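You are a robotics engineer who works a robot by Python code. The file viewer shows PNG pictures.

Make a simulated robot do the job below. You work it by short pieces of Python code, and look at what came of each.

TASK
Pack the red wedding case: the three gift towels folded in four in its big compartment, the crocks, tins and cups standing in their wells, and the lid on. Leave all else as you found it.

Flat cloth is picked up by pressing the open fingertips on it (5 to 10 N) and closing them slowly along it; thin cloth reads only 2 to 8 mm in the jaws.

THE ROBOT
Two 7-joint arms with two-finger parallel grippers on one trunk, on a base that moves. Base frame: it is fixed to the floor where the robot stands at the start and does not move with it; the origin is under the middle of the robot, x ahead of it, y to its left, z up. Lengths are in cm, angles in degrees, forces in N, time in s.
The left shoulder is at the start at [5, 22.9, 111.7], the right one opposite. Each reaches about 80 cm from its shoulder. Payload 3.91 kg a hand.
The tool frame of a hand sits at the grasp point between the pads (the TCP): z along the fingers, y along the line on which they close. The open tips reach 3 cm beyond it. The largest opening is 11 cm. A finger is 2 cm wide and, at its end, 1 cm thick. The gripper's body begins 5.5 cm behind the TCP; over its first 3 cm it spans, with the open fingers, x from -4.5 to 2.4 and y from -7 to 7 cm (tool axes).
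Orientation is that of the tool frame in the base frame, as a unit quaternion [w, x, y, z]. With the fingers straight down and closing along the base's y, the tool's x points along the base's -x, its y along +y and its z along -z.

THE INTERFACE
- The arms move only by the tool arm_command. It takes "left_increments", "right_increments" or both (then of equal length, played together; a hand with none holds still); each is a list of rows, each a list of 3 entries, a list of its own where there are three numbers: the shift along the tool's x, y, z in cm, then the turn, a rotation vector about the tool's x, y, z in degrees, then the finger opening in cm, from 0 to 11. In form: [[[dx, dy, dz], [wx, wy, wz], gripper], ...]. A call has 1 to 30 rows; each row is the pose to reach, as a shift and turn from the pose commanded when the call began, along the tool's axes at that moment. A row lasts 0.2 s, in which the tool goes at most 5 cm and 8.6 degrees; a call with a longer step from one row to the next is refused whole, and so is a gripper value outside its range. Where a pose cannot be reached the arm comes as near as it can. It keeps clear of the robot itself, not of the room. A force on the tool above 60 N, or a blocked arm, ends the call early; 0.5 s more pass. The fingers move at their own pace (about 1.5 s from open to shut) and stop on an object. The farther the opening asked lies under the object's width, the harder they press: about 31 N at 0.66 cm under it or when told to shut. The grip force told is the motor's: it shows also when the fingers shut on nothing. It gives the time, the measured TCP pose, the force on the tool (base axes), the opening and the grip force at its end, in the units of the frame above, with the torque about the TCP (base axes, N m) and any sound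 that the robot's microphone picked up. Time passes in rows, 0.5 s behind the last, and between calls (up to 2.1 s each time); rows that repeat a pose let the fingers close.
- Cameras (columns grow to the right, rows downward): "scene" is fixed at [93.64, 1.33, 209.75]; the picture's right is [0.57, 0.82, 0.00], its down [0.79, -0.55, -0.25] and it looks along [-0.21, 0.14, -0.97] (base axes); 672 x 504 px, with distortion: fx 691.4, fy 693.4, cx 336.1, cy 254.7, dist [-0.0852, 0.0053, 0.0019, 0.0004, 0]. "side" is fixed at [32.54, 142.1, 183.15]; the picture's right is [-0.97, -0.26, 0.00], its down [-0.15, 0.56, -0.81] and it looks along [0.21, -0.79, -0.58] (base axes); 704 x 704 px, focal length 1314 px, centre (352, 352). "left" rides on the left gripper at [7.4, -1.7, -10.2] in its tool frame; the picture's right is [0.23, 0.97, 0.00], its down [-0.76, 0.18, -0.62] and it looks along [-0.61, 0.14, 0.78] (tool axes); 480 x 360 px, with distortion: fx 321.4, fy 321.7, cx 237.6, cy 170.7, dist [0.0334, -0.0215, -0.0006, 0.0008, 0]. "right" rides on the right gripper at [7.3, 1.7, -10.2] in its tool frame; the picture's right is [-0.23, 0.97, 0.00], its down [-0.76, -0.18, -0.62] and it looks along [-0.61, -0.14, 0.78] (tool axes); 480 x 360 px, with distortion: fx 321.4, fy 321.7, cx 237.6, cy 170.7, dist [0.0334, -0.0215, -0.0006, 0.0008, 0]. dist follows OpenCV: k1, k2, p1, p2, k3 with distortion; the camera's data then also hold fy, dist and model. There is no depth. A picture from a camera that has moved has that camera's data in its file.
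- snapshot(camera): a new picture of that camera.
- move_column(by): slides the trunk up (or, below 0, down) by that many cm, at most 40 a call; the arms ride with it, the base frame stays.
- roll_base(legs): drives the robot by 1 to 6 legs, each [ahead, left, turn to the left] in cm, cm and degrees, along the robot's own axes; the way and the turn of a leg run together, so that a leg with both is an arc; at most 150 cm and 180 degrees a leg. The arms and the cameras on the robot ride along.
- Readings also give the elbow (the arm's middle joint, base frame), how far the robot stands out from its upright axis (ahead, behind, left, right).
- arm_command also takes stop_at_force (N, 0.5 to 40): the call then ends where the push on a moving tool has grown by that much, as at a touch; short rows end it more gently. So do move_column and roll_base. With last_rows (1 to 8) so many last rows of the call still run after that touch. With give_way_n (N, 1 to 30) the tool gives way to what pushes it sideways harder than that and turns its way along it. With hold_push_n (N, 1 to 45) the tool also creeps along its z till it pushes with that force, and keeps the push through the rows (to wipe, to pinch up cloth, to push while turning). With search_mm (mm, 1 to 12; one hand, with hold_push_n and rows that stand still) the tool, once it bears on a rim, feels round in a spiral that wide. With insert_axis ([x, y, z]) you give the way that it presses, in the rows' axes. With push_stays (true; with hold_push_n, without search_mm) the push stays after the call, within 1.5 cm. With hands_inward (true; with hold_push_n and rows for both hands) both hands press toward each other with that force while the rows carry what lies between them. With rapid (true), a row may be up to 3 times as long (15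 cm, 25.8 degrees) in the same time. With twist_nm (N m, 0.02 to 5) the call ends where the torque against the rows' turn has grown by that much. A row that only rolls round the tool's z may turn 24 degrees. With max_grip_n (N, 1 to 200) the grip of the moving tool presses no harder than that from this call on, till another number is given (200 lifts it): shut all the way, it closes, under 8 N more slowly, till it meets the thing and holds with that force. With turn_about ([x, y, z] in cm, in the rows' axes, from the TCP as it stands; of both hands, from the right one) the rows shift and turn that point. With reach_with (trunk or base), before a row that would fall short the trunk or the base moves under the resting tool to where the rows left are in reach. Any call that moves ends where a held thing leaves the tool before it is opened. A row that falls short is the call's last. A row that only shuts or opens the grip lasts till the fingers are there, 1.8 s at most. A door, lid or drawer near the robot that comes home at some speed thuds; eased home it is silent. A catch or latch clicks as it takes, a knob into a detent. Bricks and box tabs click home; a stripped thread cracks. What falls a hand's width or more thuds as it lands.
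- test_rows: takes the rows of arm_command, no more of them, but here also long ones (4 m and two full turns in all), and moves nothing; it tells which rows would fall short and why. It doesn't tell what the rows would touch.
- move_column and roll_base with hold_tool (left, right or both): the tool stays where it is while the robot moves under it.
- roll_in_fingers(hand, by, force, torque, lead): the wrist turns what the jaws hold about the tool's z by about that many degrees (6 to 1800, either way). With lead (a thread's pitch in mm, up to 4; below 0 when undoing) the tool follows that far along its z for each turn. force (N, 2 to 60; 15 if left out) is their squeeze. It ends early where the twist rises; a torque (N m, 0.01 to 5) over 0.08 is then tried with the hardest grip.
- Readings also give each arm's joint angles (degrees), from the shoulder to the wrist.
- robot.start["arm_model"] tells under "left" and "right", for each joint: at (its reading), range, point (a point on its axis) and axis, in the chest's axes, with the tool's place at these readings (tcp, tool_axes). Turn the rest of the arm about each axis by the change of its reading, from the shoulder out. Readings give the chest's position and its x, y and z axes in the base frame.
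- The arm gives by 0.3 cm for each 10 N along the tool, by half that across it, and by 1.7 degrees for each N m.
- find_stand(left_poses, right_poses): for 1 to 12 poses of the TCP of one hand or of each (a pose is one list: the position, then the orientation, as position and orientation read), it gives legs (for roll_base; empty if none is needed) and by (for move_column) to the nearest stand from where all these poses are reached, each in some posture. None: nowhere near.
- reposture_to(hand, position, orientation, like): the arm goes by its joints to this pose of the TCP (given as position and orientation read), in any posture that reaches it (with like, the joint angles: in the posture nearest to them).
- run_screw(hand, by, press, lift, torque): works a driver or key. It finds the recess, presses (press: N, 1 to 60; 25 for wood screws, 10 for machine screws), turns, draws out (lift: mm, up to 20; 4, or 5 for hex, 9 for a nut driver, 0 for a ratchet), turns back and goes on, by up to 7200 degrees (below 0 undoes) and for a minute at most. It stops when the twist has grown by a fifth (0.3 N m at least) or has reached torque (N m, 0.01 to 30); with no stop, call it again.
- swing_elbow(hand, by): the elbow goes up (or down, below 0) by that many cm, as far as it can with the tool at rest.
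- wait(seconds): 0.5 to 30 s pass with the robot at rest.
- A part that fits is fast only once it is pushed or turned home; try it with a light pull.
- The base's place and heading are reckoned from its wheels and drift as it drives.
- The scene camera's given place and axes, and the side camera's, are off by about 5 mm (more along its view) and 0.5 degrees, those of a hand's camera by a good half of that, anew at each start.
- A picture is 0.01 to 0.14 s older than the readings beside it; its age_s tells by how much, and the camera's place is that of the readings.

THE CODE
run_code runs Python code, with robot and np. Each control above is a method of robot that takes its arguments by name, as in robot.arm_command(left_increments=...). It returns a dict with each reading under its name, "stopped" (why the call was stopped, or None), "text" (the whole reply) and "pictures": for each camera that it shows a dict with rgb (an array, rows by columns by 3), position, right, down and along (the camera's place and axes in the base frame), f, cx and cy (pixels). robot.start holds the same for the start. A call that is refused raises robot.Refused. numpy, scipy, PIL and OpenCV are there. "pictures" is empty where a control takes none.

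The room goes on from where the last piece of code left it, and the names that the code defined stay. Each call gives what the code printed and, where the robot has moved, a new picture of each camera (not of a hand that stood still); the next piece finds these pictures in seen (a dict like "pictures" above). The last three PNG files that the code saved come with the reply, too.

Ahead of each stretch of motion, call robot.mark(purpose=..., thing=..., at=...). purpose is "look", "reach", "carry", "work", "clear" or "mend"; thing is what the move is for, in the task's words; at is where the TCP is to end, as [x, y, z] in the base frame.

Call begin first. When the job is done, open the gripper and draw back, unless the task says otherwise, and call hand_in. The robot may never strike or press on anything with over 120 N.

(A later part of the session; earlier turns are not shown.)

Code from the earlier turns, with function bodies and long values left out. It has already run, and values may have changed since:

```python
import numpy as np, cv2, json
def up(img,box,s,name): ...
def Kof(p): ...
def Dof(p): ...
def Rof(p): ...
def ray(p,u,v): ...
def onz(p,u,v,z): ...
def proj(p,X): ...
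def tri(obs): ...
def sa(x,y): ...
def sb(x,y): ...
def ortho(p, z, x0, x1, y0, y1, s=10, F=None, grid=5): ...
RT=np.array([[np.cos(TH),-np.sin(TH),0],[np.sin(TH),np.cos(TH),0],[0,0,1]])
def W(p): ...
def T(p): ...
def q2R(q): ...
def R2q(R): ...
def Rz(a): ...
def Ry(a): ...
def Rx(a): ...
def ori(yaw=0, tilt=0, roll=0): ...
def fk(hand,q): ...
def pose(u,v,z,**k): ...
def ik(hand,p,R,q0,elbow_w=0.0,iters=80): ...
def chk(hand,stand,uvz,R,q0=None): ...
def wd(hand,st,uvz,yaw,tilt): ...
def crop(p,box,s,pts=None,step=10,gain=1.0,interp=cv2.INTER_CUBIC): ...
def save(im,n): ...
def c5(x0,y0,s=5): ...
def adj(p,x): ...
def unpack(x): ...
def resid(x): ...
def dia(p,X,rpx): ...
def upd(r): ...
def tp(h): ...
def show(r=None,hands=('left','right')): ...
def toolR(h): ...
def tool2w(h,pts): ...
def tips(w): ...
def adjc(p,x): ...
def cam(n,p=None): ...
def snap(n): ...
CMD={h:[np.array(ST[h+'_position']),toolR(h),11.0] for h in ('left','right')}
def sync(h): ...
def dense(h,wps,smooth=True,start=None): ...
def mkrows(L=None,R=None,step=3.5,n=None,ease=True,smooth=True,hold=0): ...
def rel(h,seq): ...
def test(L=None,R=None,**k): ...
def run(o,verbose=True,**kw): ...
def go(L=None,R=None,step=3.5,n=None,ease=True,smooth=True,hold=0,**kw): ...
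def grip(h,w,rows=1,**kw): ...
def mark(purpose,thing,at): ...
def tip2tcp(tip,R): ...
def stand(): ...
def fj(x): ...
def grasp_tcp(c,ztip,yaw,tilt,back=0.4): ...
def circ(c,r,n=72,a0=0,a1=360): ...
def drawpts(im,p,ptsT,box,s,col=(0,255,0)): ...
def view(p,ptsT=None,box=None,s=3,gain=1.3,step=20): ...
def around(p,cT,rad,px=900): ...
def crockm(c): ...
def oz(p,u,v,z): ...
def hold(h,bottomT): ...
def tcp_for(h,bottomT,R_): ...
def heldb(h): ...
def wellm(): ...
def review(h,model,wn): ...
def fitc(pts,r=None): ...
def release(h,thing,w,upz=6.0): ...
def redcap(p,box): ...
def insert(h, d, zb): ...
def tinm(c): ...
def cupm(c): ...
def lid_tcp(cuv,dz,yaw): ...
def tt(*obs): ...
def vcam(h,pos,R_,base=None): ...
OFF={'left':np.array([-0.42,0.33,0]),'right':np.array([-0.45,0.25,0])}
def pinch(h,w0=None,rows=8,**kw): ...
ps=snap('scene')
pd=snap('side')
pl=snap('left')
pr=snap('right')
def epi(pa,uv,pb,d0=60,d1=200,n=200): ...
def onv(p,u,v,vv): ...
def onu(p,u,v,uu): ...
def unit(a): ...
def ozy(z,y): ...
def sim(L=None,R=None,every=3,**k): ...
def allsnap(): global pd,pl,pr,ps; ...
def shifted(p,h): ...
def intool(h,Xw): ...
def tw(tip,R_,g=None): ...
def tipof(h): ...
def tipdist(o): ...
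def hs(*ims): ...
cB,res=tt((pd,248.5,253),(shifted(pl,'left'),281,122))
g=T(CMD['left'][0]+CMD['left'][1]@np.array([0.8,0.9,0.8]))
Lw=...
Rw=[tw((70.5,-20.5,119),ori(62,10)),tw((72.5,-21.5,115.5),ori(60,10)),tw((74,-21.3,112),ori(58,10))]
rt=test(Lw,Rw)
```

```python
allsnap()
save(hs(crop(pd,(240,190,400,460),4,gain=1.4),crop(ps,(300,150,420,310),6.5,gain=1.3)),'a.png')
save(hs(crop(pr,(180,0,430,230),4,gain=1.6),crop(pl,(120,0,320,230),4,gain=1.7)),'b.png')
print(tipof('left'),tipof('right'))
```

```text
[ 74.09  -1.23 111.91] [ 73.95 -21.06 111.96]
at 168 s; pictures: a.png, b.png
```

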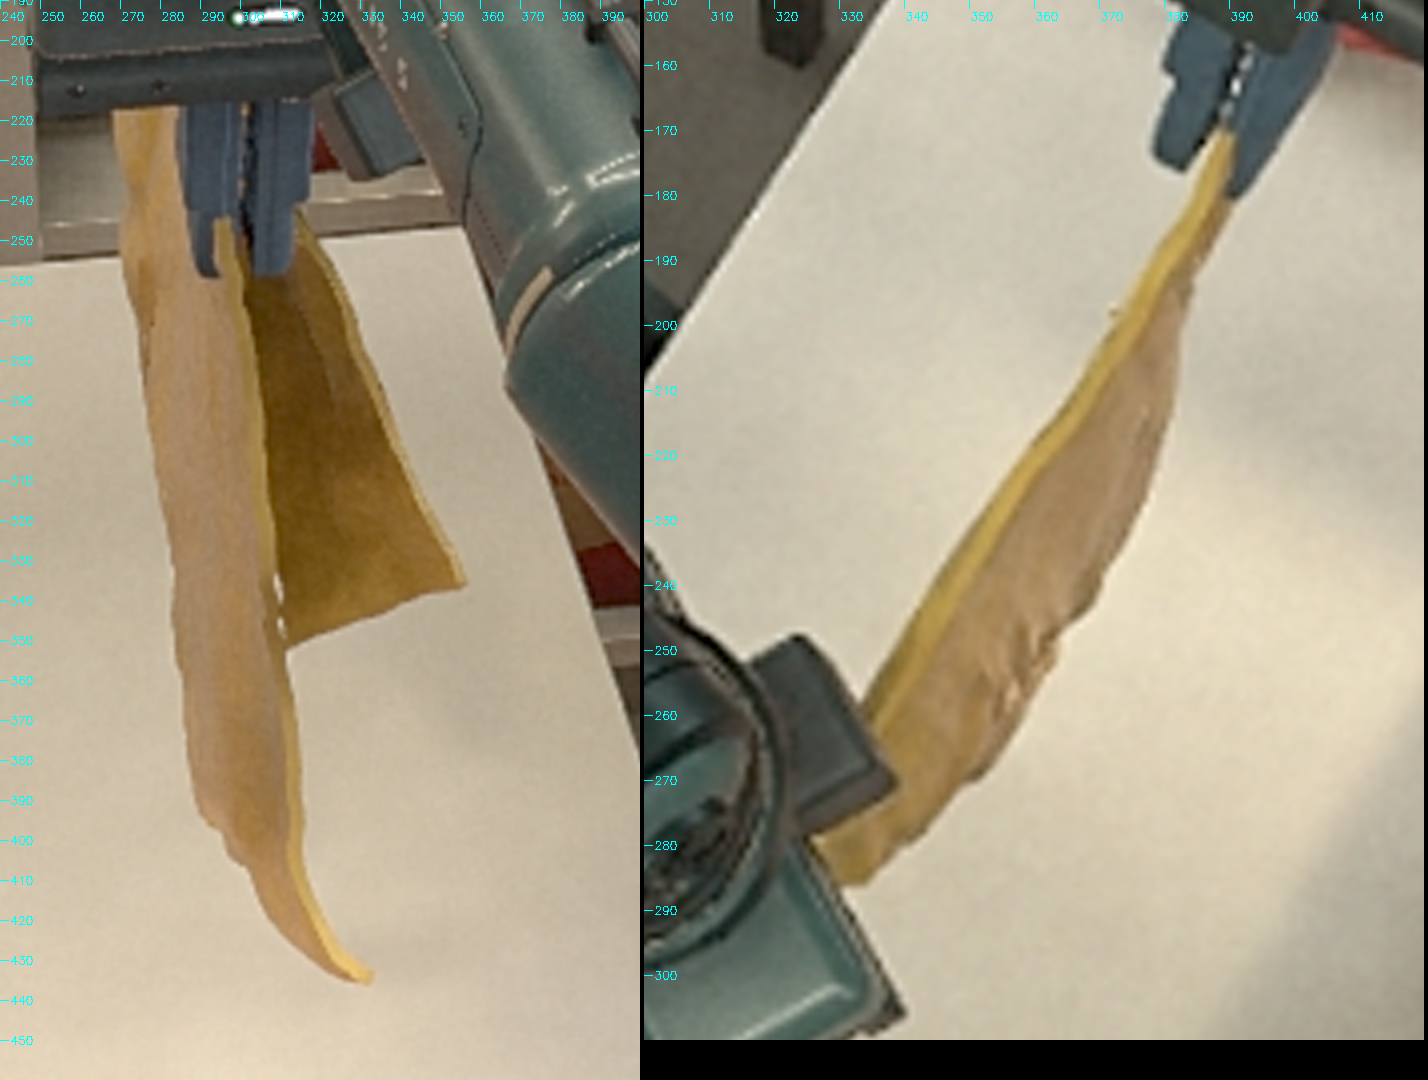

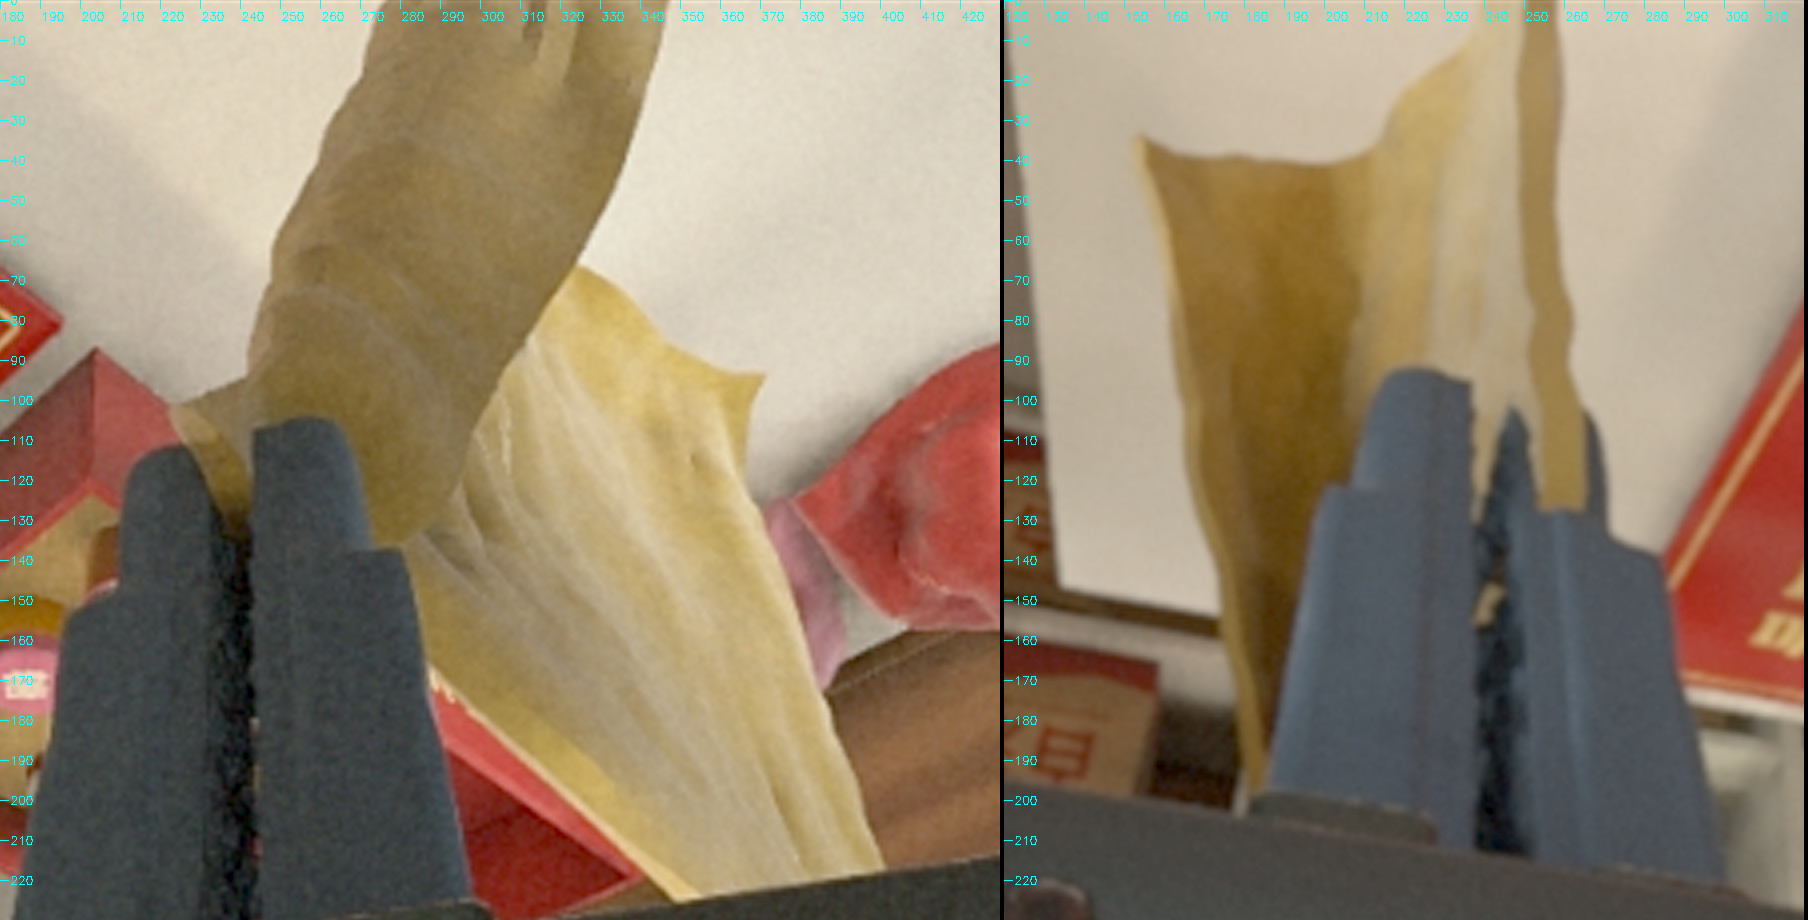

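```python
plw=shifted(pl,'left');prw=shifted(pr,'right')
cA=tt((pd,333,435),(prw,371,93),(ps,372,198));cC=tt((pd,356,336),(plw,153,33));print('A',cA,'C',cC)
cBt=tt((pd,296,244),(plw,259,127));print('B',cBt,intool('left',cBt[0]))
print('AB',np.linalg.norm(cA[0]-cBt[0]),'C-tipR',np.linalg.norm(cC[0]-tipof('right')+OFF['right']))
print('fold',tt((pd,311,351),(plw,205,40)))
```

```text
A (array([71.4 ,  1.67, 89.46]), [0.26, 0.53, 0.35]) C (array([ 65.83, -15.03,  90.77]), [0.22, 0.22])
B (array([ 74.81,   1.37, 114.7 ]), [0.18, 0.18]) [ 1.78  0.29 -0.63]
AB 25.470966166727475 C-tipR 23.711143134963837
fold (array([ 71.46, -15.64,  88.87]), [0.31, 0.31])
at 168 s; pictures: none, as the robot has not moved
```

```python
def lean(R_,a):  # fingers lean ahead (+u) by a degrees
    return RT@Ry(-a)@RT.T@R_
def pair(u,z,vl,vr,RLo,RRo): return tw((u,vl,z),RLo),tw((u,vr,z),RRo)
vl,vr=3.0,-16.3
st=[pair(63.5,105,vl,vr,ori(-90,20),lean(ori(80,5),10)),pair(70,98.5,vl,vr,ori(-90,20),lean(ori(72,5),15)),pair(78,92.5,vl,vr,lean(ori(-90,20),-5),lean(ori(60,5),15)),pair(84,88,vl,vr,lean(ori(-90,20),-10),lean(ori(50,5),15))]
Lw=[s[0] for s in st];Rw=[s[1] for s in st]
sim(Lw,Rw,step=2.4,every=2);rt=test(Lw,Rw)
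```

```text
l 1 [ 70.   1. 114.] q [107.  56. -84. 124. 114. -81. -16.] el [ 60.  36. 125.] wr [ 70.   8. 131.] 0.0 0.0
l 3 [ 65.   3. 111.] q [105.  63. -84. 135. 113. -79. -13.] el [ 57.  38. 124.] wr [ 65.  10. 129.] 0.0 0.1
l 5 [ 64.   4. 109.] q [103.  66. -86. 140. 110. -77. -13.] el [ 55.  39. 123.] wr [ 64.  10. 127.] 0.2 0.6
l 7 [ 65.   4. 106.] q [ 98.  66. -89. 139. 104. -74. -15.] el [ 56.  39. 122.] wr [ 65.  11. 124.] 0.2 0.4
l 9 [ 69.   4. 102.] q [ 90.  64. -89. 132.  97. -72. -20.] el [ 57.  38. 120.] wr [ 69.  11. 120.] 0.0 0.0
l 11 [73.  4. 99.] q [ 85.  60. -89. 122.  96. -71. -26.] el [ 59.  37. 118.] wr [ 73.  11. 117.] 0.0 0.0
l 13 [76.  4. 97.] q [ 81.  55. -89. 111.  97. -71. -33.] el [ 61.  35. 117.] wr [ 78.  11. 114.] 0.0 0.0
l 15 [80.  4. 94.] q [ 78.  49. -88.  99.  99. -72. -40.] el [ 63.  33. 115.] wr [ 82.  11. 112.] 0.0 0.0
l 17 [84.  4. 91.] q [ 76.  43. -88.  85. 101. -74. -47.] el [ 65.  30. 114.] wr [ 87.  11. 109.] 0.0 0.0
l 18 [84.  4. 91.] q [ 75.  41. -88.  82. 102. -75. -49.] el [ 65.  30. 113.] wr [ 88.  11. 108.] 0.0 0.0
r 1 [ 69. -20. 114.] q [  96.   34.  -71.  121.  -80.   99. -157.] el [ 64. -51. 123.] wr [ 67. -22. 132.] 0.1 0.4
r 3 [ 65. -18. 111.] q [  98.   31.  -74.  129.  -81.   96. -153.] el [ 65. -49. 124.] wr [ 62. -20. 130.] 0.0 0.2
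r 5 [ 63. -17. 109.] q [  98.   28.  -79.  134.  -86.   93. -154.] el [ 65. -48. 124.] wr [ 60. -18. 127.] 0.1 0.2
r 7 [ 64. -17. 106.] q [ 109.   28.  -96.  135.  -90.   79. -153.] el [ 64. -48. 129.] wr [ 60. -18. 124.] 0.0 0.2
r 9 [ 68. -17. 102.] q [ 121.   22. -116.  130.  -94.   60. -150.] el [ 63. -45. 134.] wr [ 63. -18. 121.] 0.0 0.2
r 11 [ 72. -17.  99.] q [ 115.   22. -119.  124. -100.   59. -148.] el [ 65. -45. 131.] wr [ 66. -18. 117.] 0.0 0.1
r 13 [ 75. -17.  97.] q [ 109.   21. -120.  116. -103.   58. -147.] el [ 66. -45. 128.] wr [ 70. -18. 115.] 0.0 0.1
r 15 [ 79. -17.  94.] q [ 103.   20. -120.  108. -105.   57. -147.] el [ 67. -44. 126.] wr [ 73. -18. 112.] 0.0 0.1
r 17 [ 82. -17.  91.] q [  98.   18. -119.   99. -106.   55. -147.] el [ 67. -43. 123.] wr [ 76. -18. 109.] 0.0 0.1
r 18 [ 83. -17.  91.] q [  97.   17. -119.   97. -106.   55. -147.] el [ 68. -43. 123.] wr [ 77. -18. 109.] 0.0 0.1
test 13 rows: every row is in reach
at 168 s; pictures: scene, side
```

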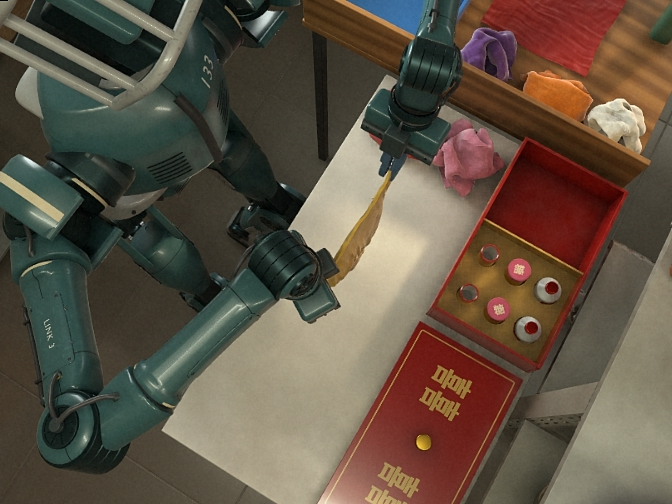

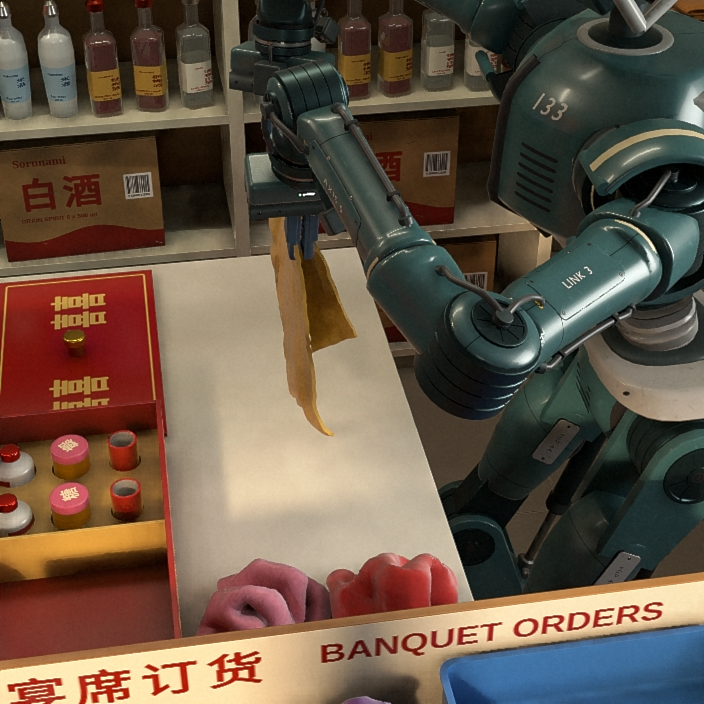

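```python
vl,vr=3.0,-16.1
a,b=pair(64.5,105,vl,vr,ori(-90,20),lean(ori(92,5),15))
rt=test([a],[b])
mark('work','yellow towel: lay it out flat',tip2tcp((84,vl,88),ori(-90,20)))
if 'every row' in rt['text']:
    go([a],[b],step=2.2,hold=3)
    allsnap()
    save(hs(crop(pd,(300,220,480,520),3,gain=1.4),crop(pr,(150,0,450,230),3,gain=1.6)),'a.png')
    save(hs(crop(ps,(240,100,420,290),4,gain=1.3),crop(pl,(100,0,340,230),3.3,gain=1.7)),'b.png')
```

```text
test 7 rows: every row is in reach
left T [ 64.59   3.98 107.75] F [ 0.16 -2.05 -0.2 ] w 0.29 gf 30.6 q [ 84.  65. -68. 139. 105. -83. -12.] elb [ 56.  39. 119.]
right T [ 63.63 -16.47 107.87] F [-0.12  2.14 -0.3 ] w 0.26 gf 31.4 q [ 107.   28.  -89.  136.  -89.   84. -167.] elb [ 64. -48. 128.]
t 170.8 chest [ 34.12 -10.51 119.79] base [35.18, 4.64, 21.5]
  | left joints allow a turn about the tool's z of: [160.0, -180.0] | right joints allow a turn about the tool's z of: [340.0, 0.0]
at 171 s; pictures: scene, right, left, side, a.png, b.png
```

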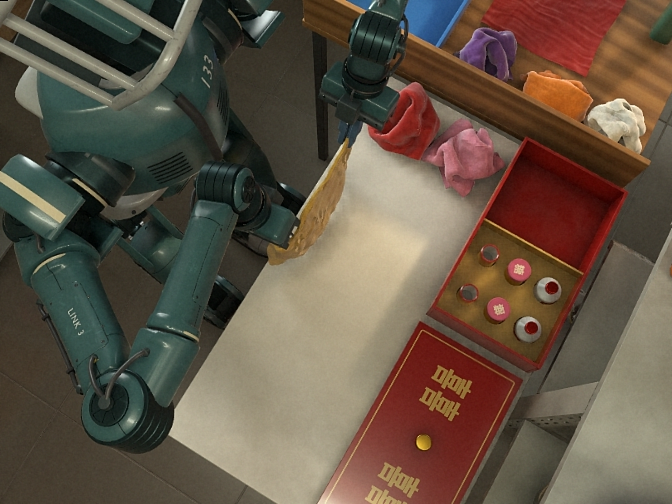

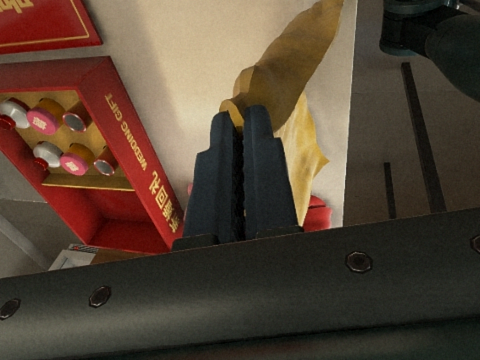

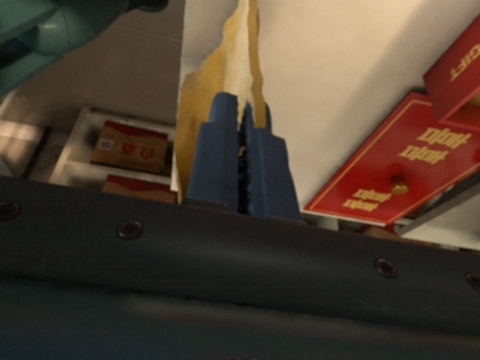

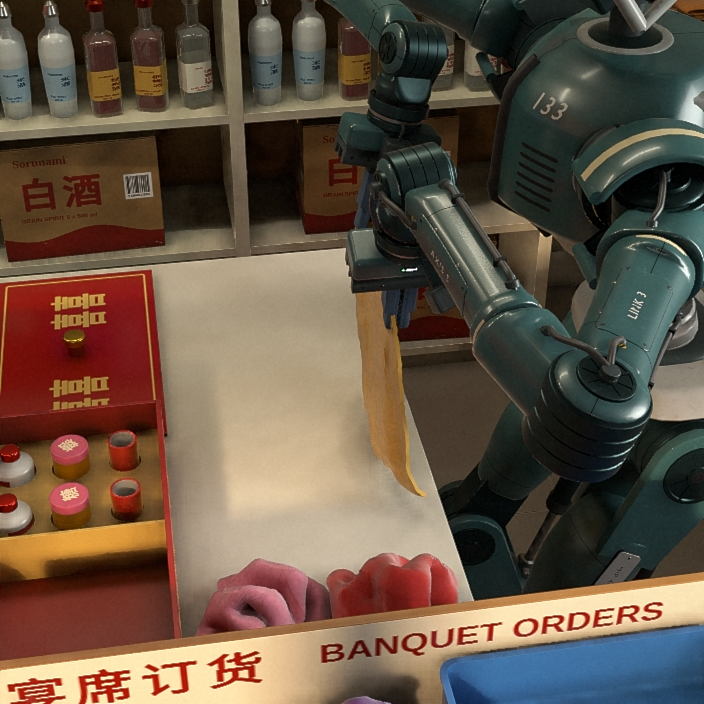

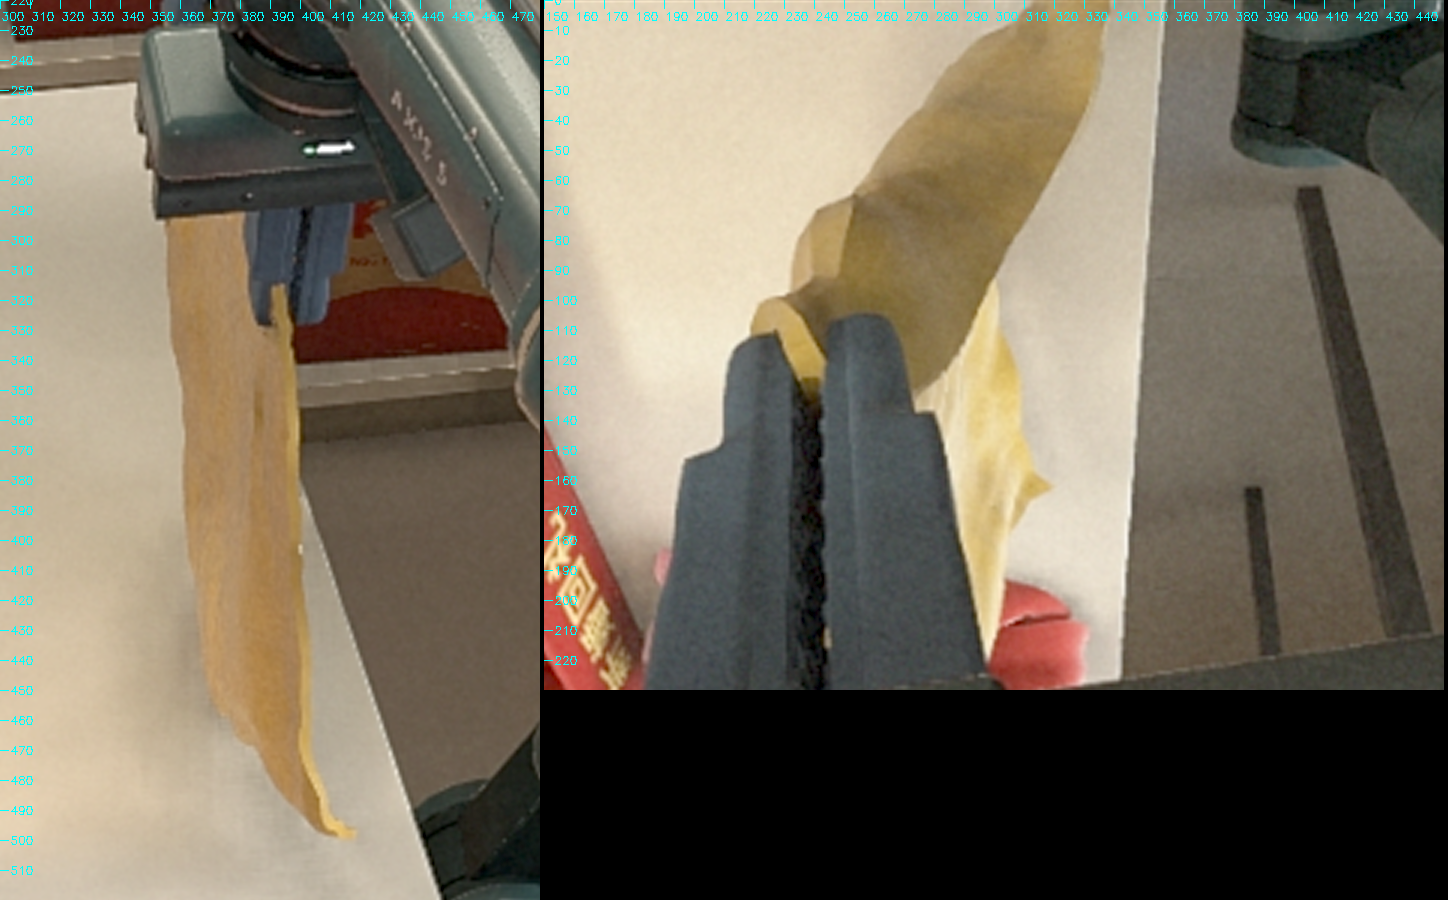

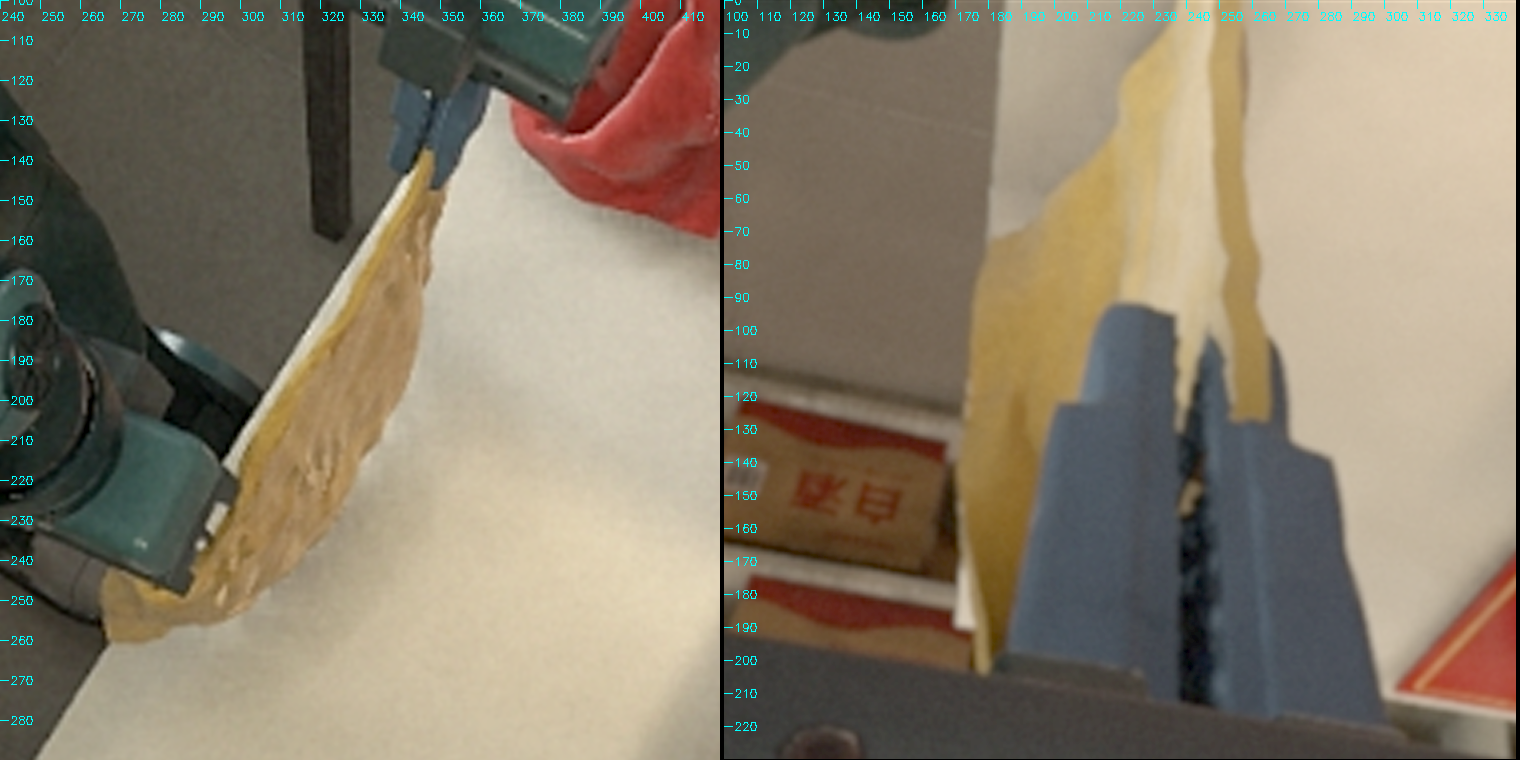

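```python
st=[pair(67,101.5,vl,vr,ori(-90,20),lean(ori(90,5),18)),pair(72,97,vl,vr,ori(-90,20),lean(ori(84,5),20)),pair(78.5,92,vl,vr,lean(ori(-90,20),-5),lean(ori(75,5),20)),pair(84,88,vl,vr,lean(ori(-90,20),-5),lean(ori(66,5),20))]
Lw=[s[0] for s in st];Rw=[s[1] for s in st]
rt=test(Lw,Rw)
def tablemap(p=None,z=80.4,box=(55,95,-35,20),s=18): 
    p=snap('scene') if p is None else p
    return ortho(p,z,*box,s,F=W)
if 'every row' in rt['text']:
    go(Lw,Rw,step=1.8,hold=2)
    allsnap();save(tablemap(ps),'a.png');save(crop(pd,(160,300,460,580),4,gain=1.3),'b.png')
```

```text
test 9 rows: every row is in reach
left T [84.33  4.05 90.72] F [ 0.05 -1.34  0.  ] w 0.29 gf 31.0 q [ 69.  43. -79.  87.  93. -75. -46.] elb [ 64.  31. 111.]
right T [ 82.73 -16.44  90.68] F [-0.81  1.36 -0.6 ] w 0.26 gf 30.8 q [  85.   23. -105.  100. -120.   66. -164.] elb [ 67. -45. 117.]
t 177.0 chest [ 34.12 -10.53 119.8 ] base [35.18, 4.64, 21.5]
  | left joints allow a turn about the tool's z of: [120.0, -220.0] | right joints allow a turn about the tool's z of: [360.0, -10.0]
at 177 s; pictures: scene, right, left, side, a.png, b.png
```

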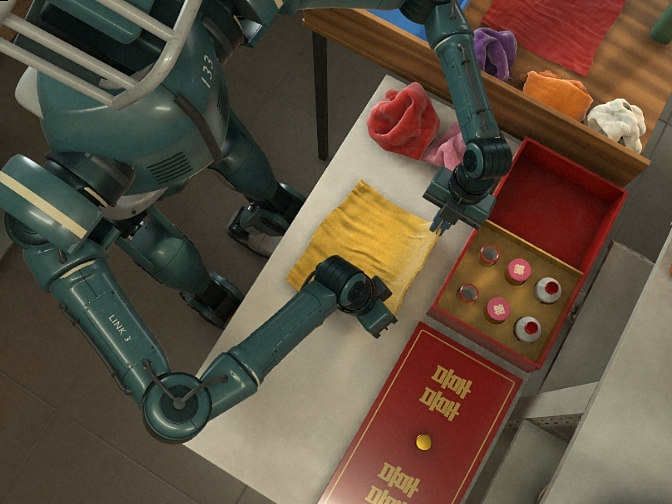

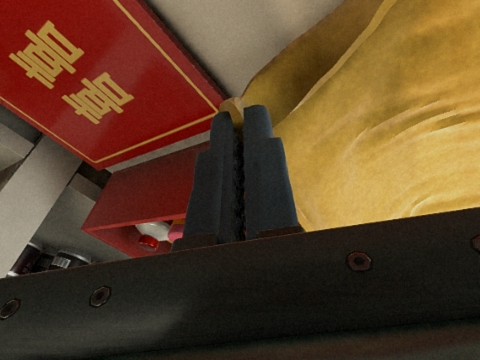

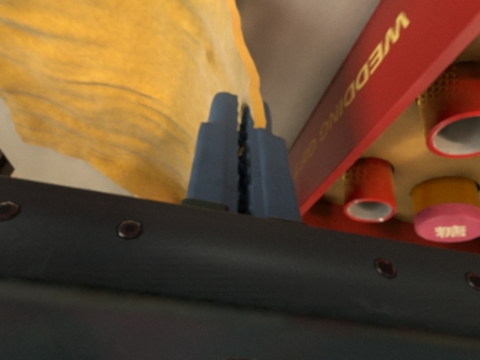

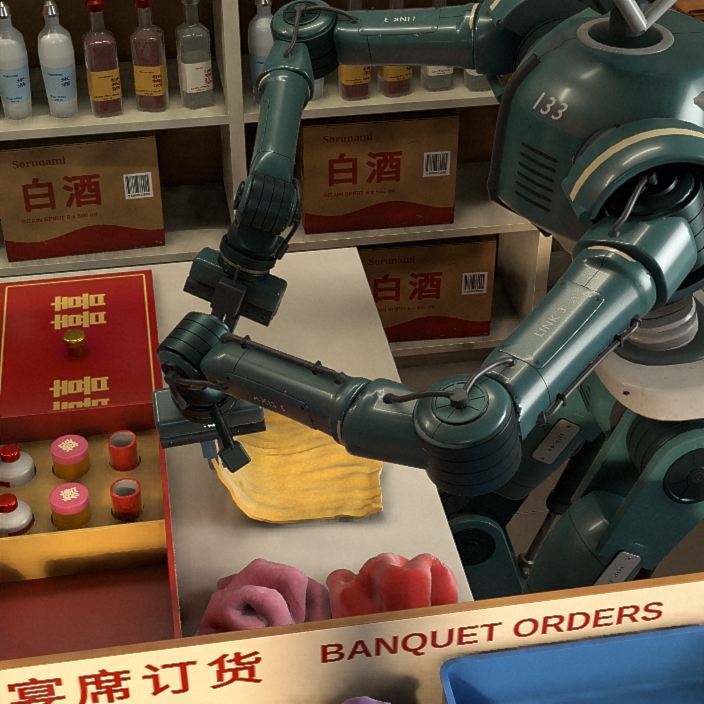

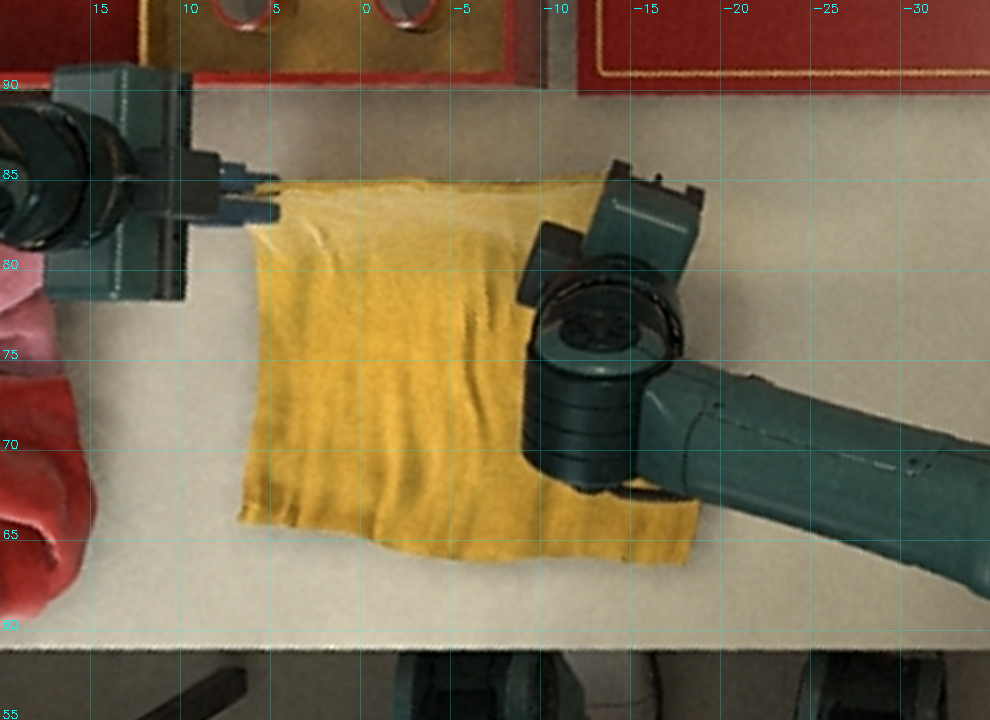

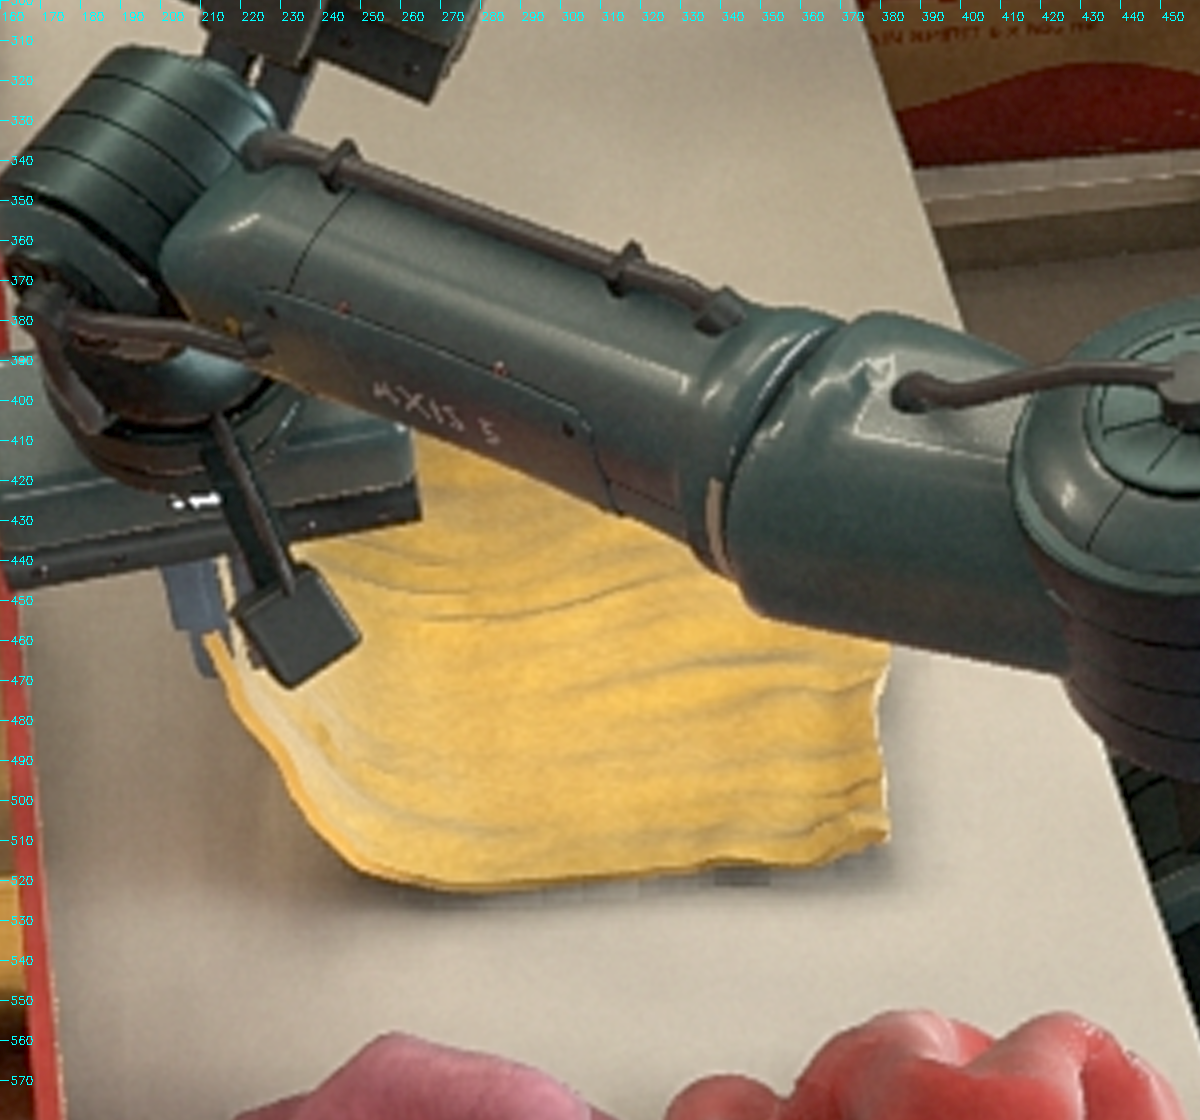

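```python
def pair2(ul,ur,z,vl,vr,RLo,RRo): return tw((ul,vl,z),RLo),tw((ur,vr,z),RRo)
st=[pair2(79.5,78.5,90,3.3,-15.7,lean(ori(-90,20),5),lean(ori(72,5),20)),
    pair2(74.5,73,88.8,3.7,-15.3,lean(ori(-92,20),14),lean(ori(80,5),22)),
    pair2(70.6,68.8,85.6,4.0,-15.0,lean(ori(-94,20),22),lean(ori(85,5),24)),
    pair2(68.2,66.3,82.6,4.1,-14.9,lean(ori(-95,20),25),lean(ori(87,5),25))]
Lw=[s[0] for s in st];Rw=[s[1] for s in st]
sim(Lw,Rw,step=1.6,every=5);rt=test(Lw,Rw)
if 'every row' in rt['text']:
    mark('work','yellow towel: first fold',Lw[-1][0])
    go(Lw,Rw,step=1.6,hold=1)
    allsnap();save(tablemap(ps),'a.png');save(crop(pd,(220,340,460,560),5,gain=1.3),'b.png')
```

```text
l 4 [79.  4. 93.] q [ 67.  55. -79. 112.  81. -67. -34.] el [ 59.  35. 113.] wr [ 77.  11. 111.] 0.0 0.0
l 9 [72.  5. 90.] q [ 58.  65. -83. 131.  56. -58. -23.] el [ 55.  39. 112.] wr [ 66.  11. 107.] 0.0 0.0
l 14 [67.  5. 85.] q [ 43.  67. -86. 135.  29. -53. -15.] el [ 51.  39. 110.] wr [ 60.  12. 102.] 0.0 0.0
r 4 [ 77. -16.  93.] q [ 106.   17. -125.  114. -114.   54. -150.] el [ 67. -42. 127.] wr [ 70. -17. 110.] 0.0 0.2
r 9 [ 70. -15.  90.] q [  97.   17. -123.  125. -130.   66. -144.] el [ 68. -42. 122.] wr [ 62. -17. 107.] 0.0 0.0
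r 14 [ 65. -15.  85.] q [  85.   14. -126.  127. -143.   74. -141.] el [ 68. -41. 116.] wr [ 57. -17. 102.] 0.0 0.2
test 7 rows: every row is in reach
left T [67.15  5.09 85.12] F [ 0.53 -1.01 -0.6 ] w 0.29 gf 30.6 q [ 46.  66. -88. 135.  29. -53. -14.] elb [ 52.  39. 110.]
right T [ 64.84 -15.35  85.26] F [-0.47  1.86 -0.6 ] w 0.26 gf 30.7 q [  78.   19. -120.  128. -146.   79. -148.] elb [ 67. -44. 113.]
t 180.6 chest [ 34.12 -10.53 119.8 ] base [35.18, 4.64, 21.5]
  | left joints allow a turn about the tool's z of: [190.0, -260.0] | right joints allow a turn about the tool's z of: [350.0, -60.0]
at 181 s; pictures: scene, right, left, side, a.png, b.png
```

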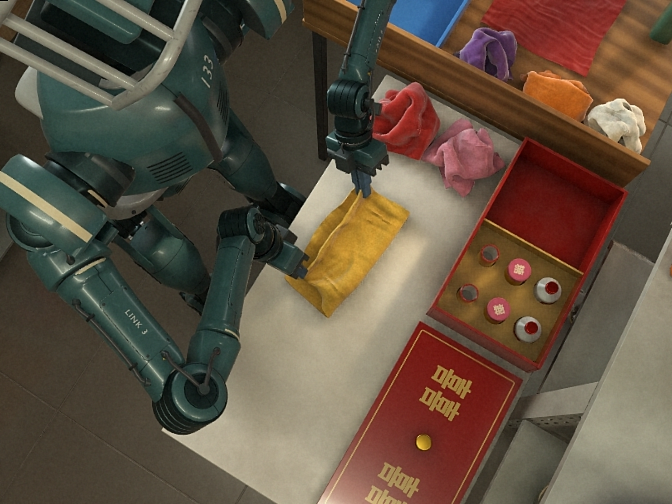

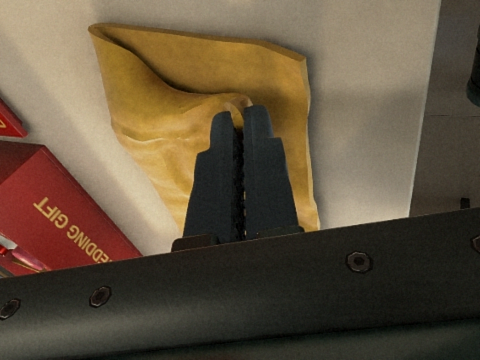

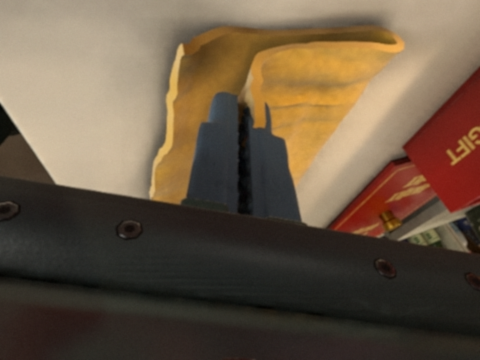

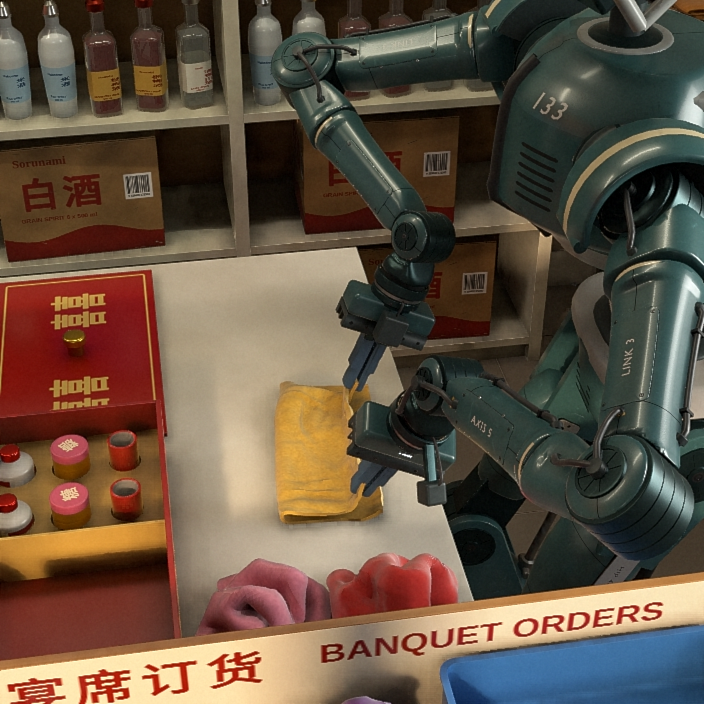

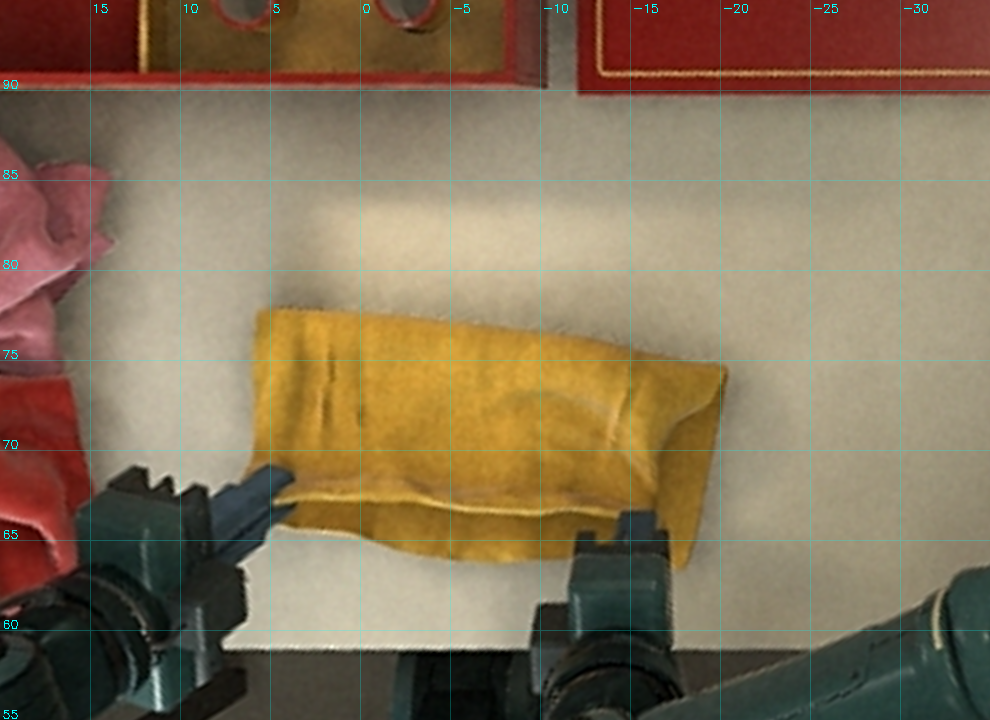

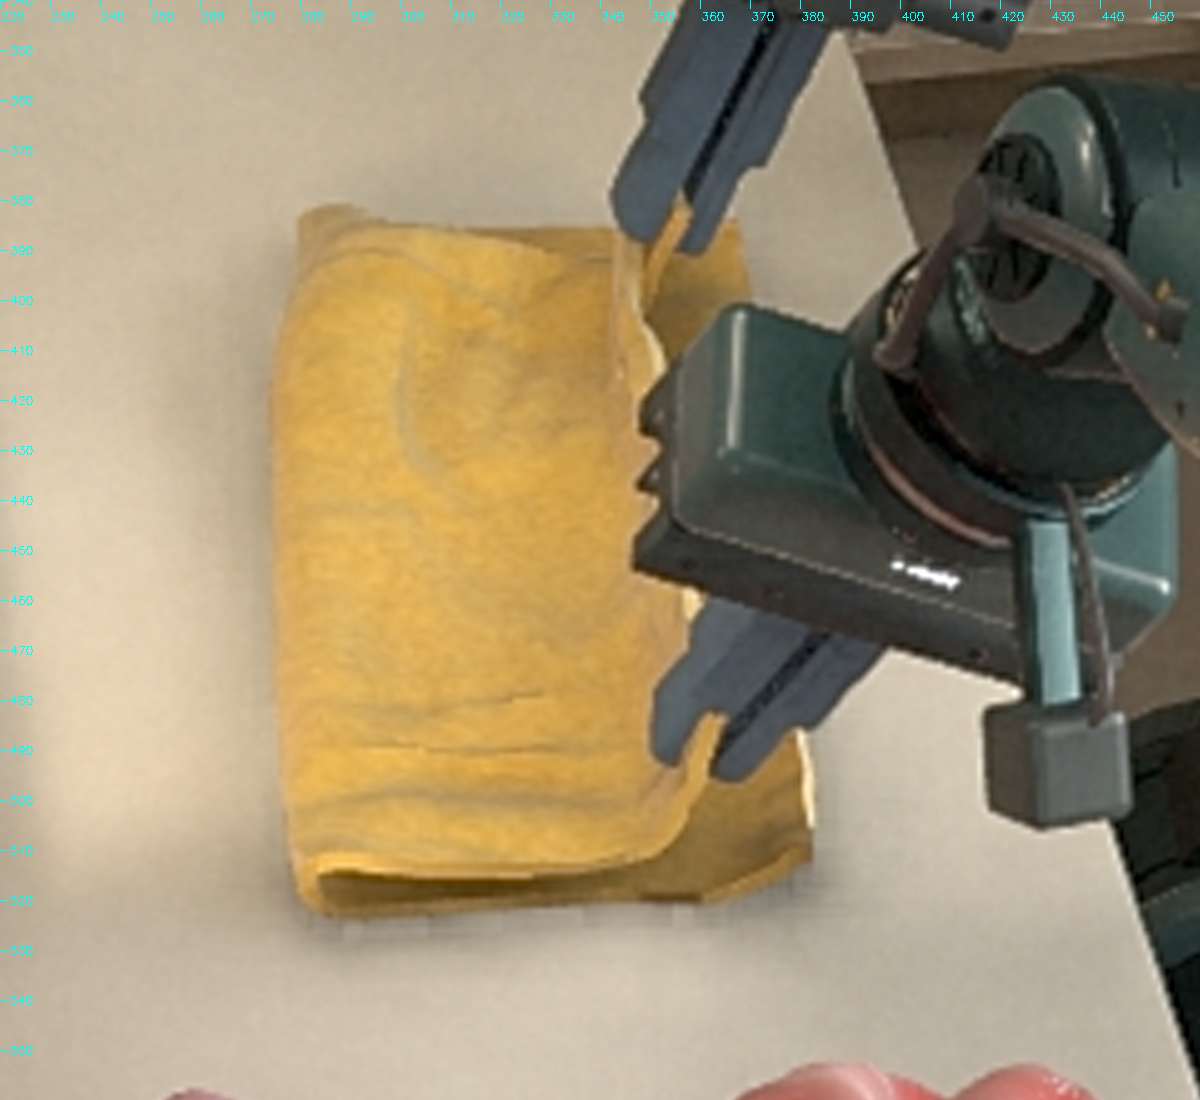

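```python
a,b=pair2(68.3,66.3,81.8,4.1,-15.1,lean(ori(-95,20),28),lean(ori(87,5),28))
go([a],[b],step=0.5,verbose=False)
mark('clear','yellow towel',(65,8,92))
run({h:[(CMD[h][0],CMD[h][1],2.4)] for h in ('left','right')},verbose=False)
Lw=[tw((66.5,4.4,82.6),lean(ori(-95,20),24),2.8),tw((64.8,5.2,85),lean(ori(-95,20),15),3.2),tw((66,6,92),ori(-80,10),4)]
Rw=[tw((64.5,-15.6,82.6),lean(ori(87,5),24),2.8),tw((62.8,-17,85),lean(ori(85,5),15),3.2),tw((65,-25,93),ori(65,0),4)]
rt=test(Lw,Rw)
if 'every row' in rt['text']:
    go(Lw,Rw,step=1.8)
allsnap();save(tablemap(ps),'a.png');save(crop(pd,(220,340,460,560),5,gain=1.3),'b.png')
```

```text
test 7 rows: every row is in reach
left T [65.93  6.48 94.91] F [-0.22 -0.23 -0.2 ] w 3.89 gf 0.1 q [ 66.  63. -78. 137.  76. -81.  -4.] elb [ 56.  38. 114.]
right T [ 64.87 -25.17  95.99] F [ 0.31  0.19 -0.1 ] w 4.07 gf 0.1 q [  93.   43. -104.  132.  -96.   80. -158.] elb [ 61. -54. 120.]
t 185.6 chest [ 34.13 -10.53 119.63] base [35.18, 4.65, 21.5]
  | left joints allow a turn about the tool's z of: [170.0, -180.0] | right joints allow a turn about the tool's z of: [330.0, -10.0]
at 186 s; pictures: scene, right, left, side, a.png, b.png
```

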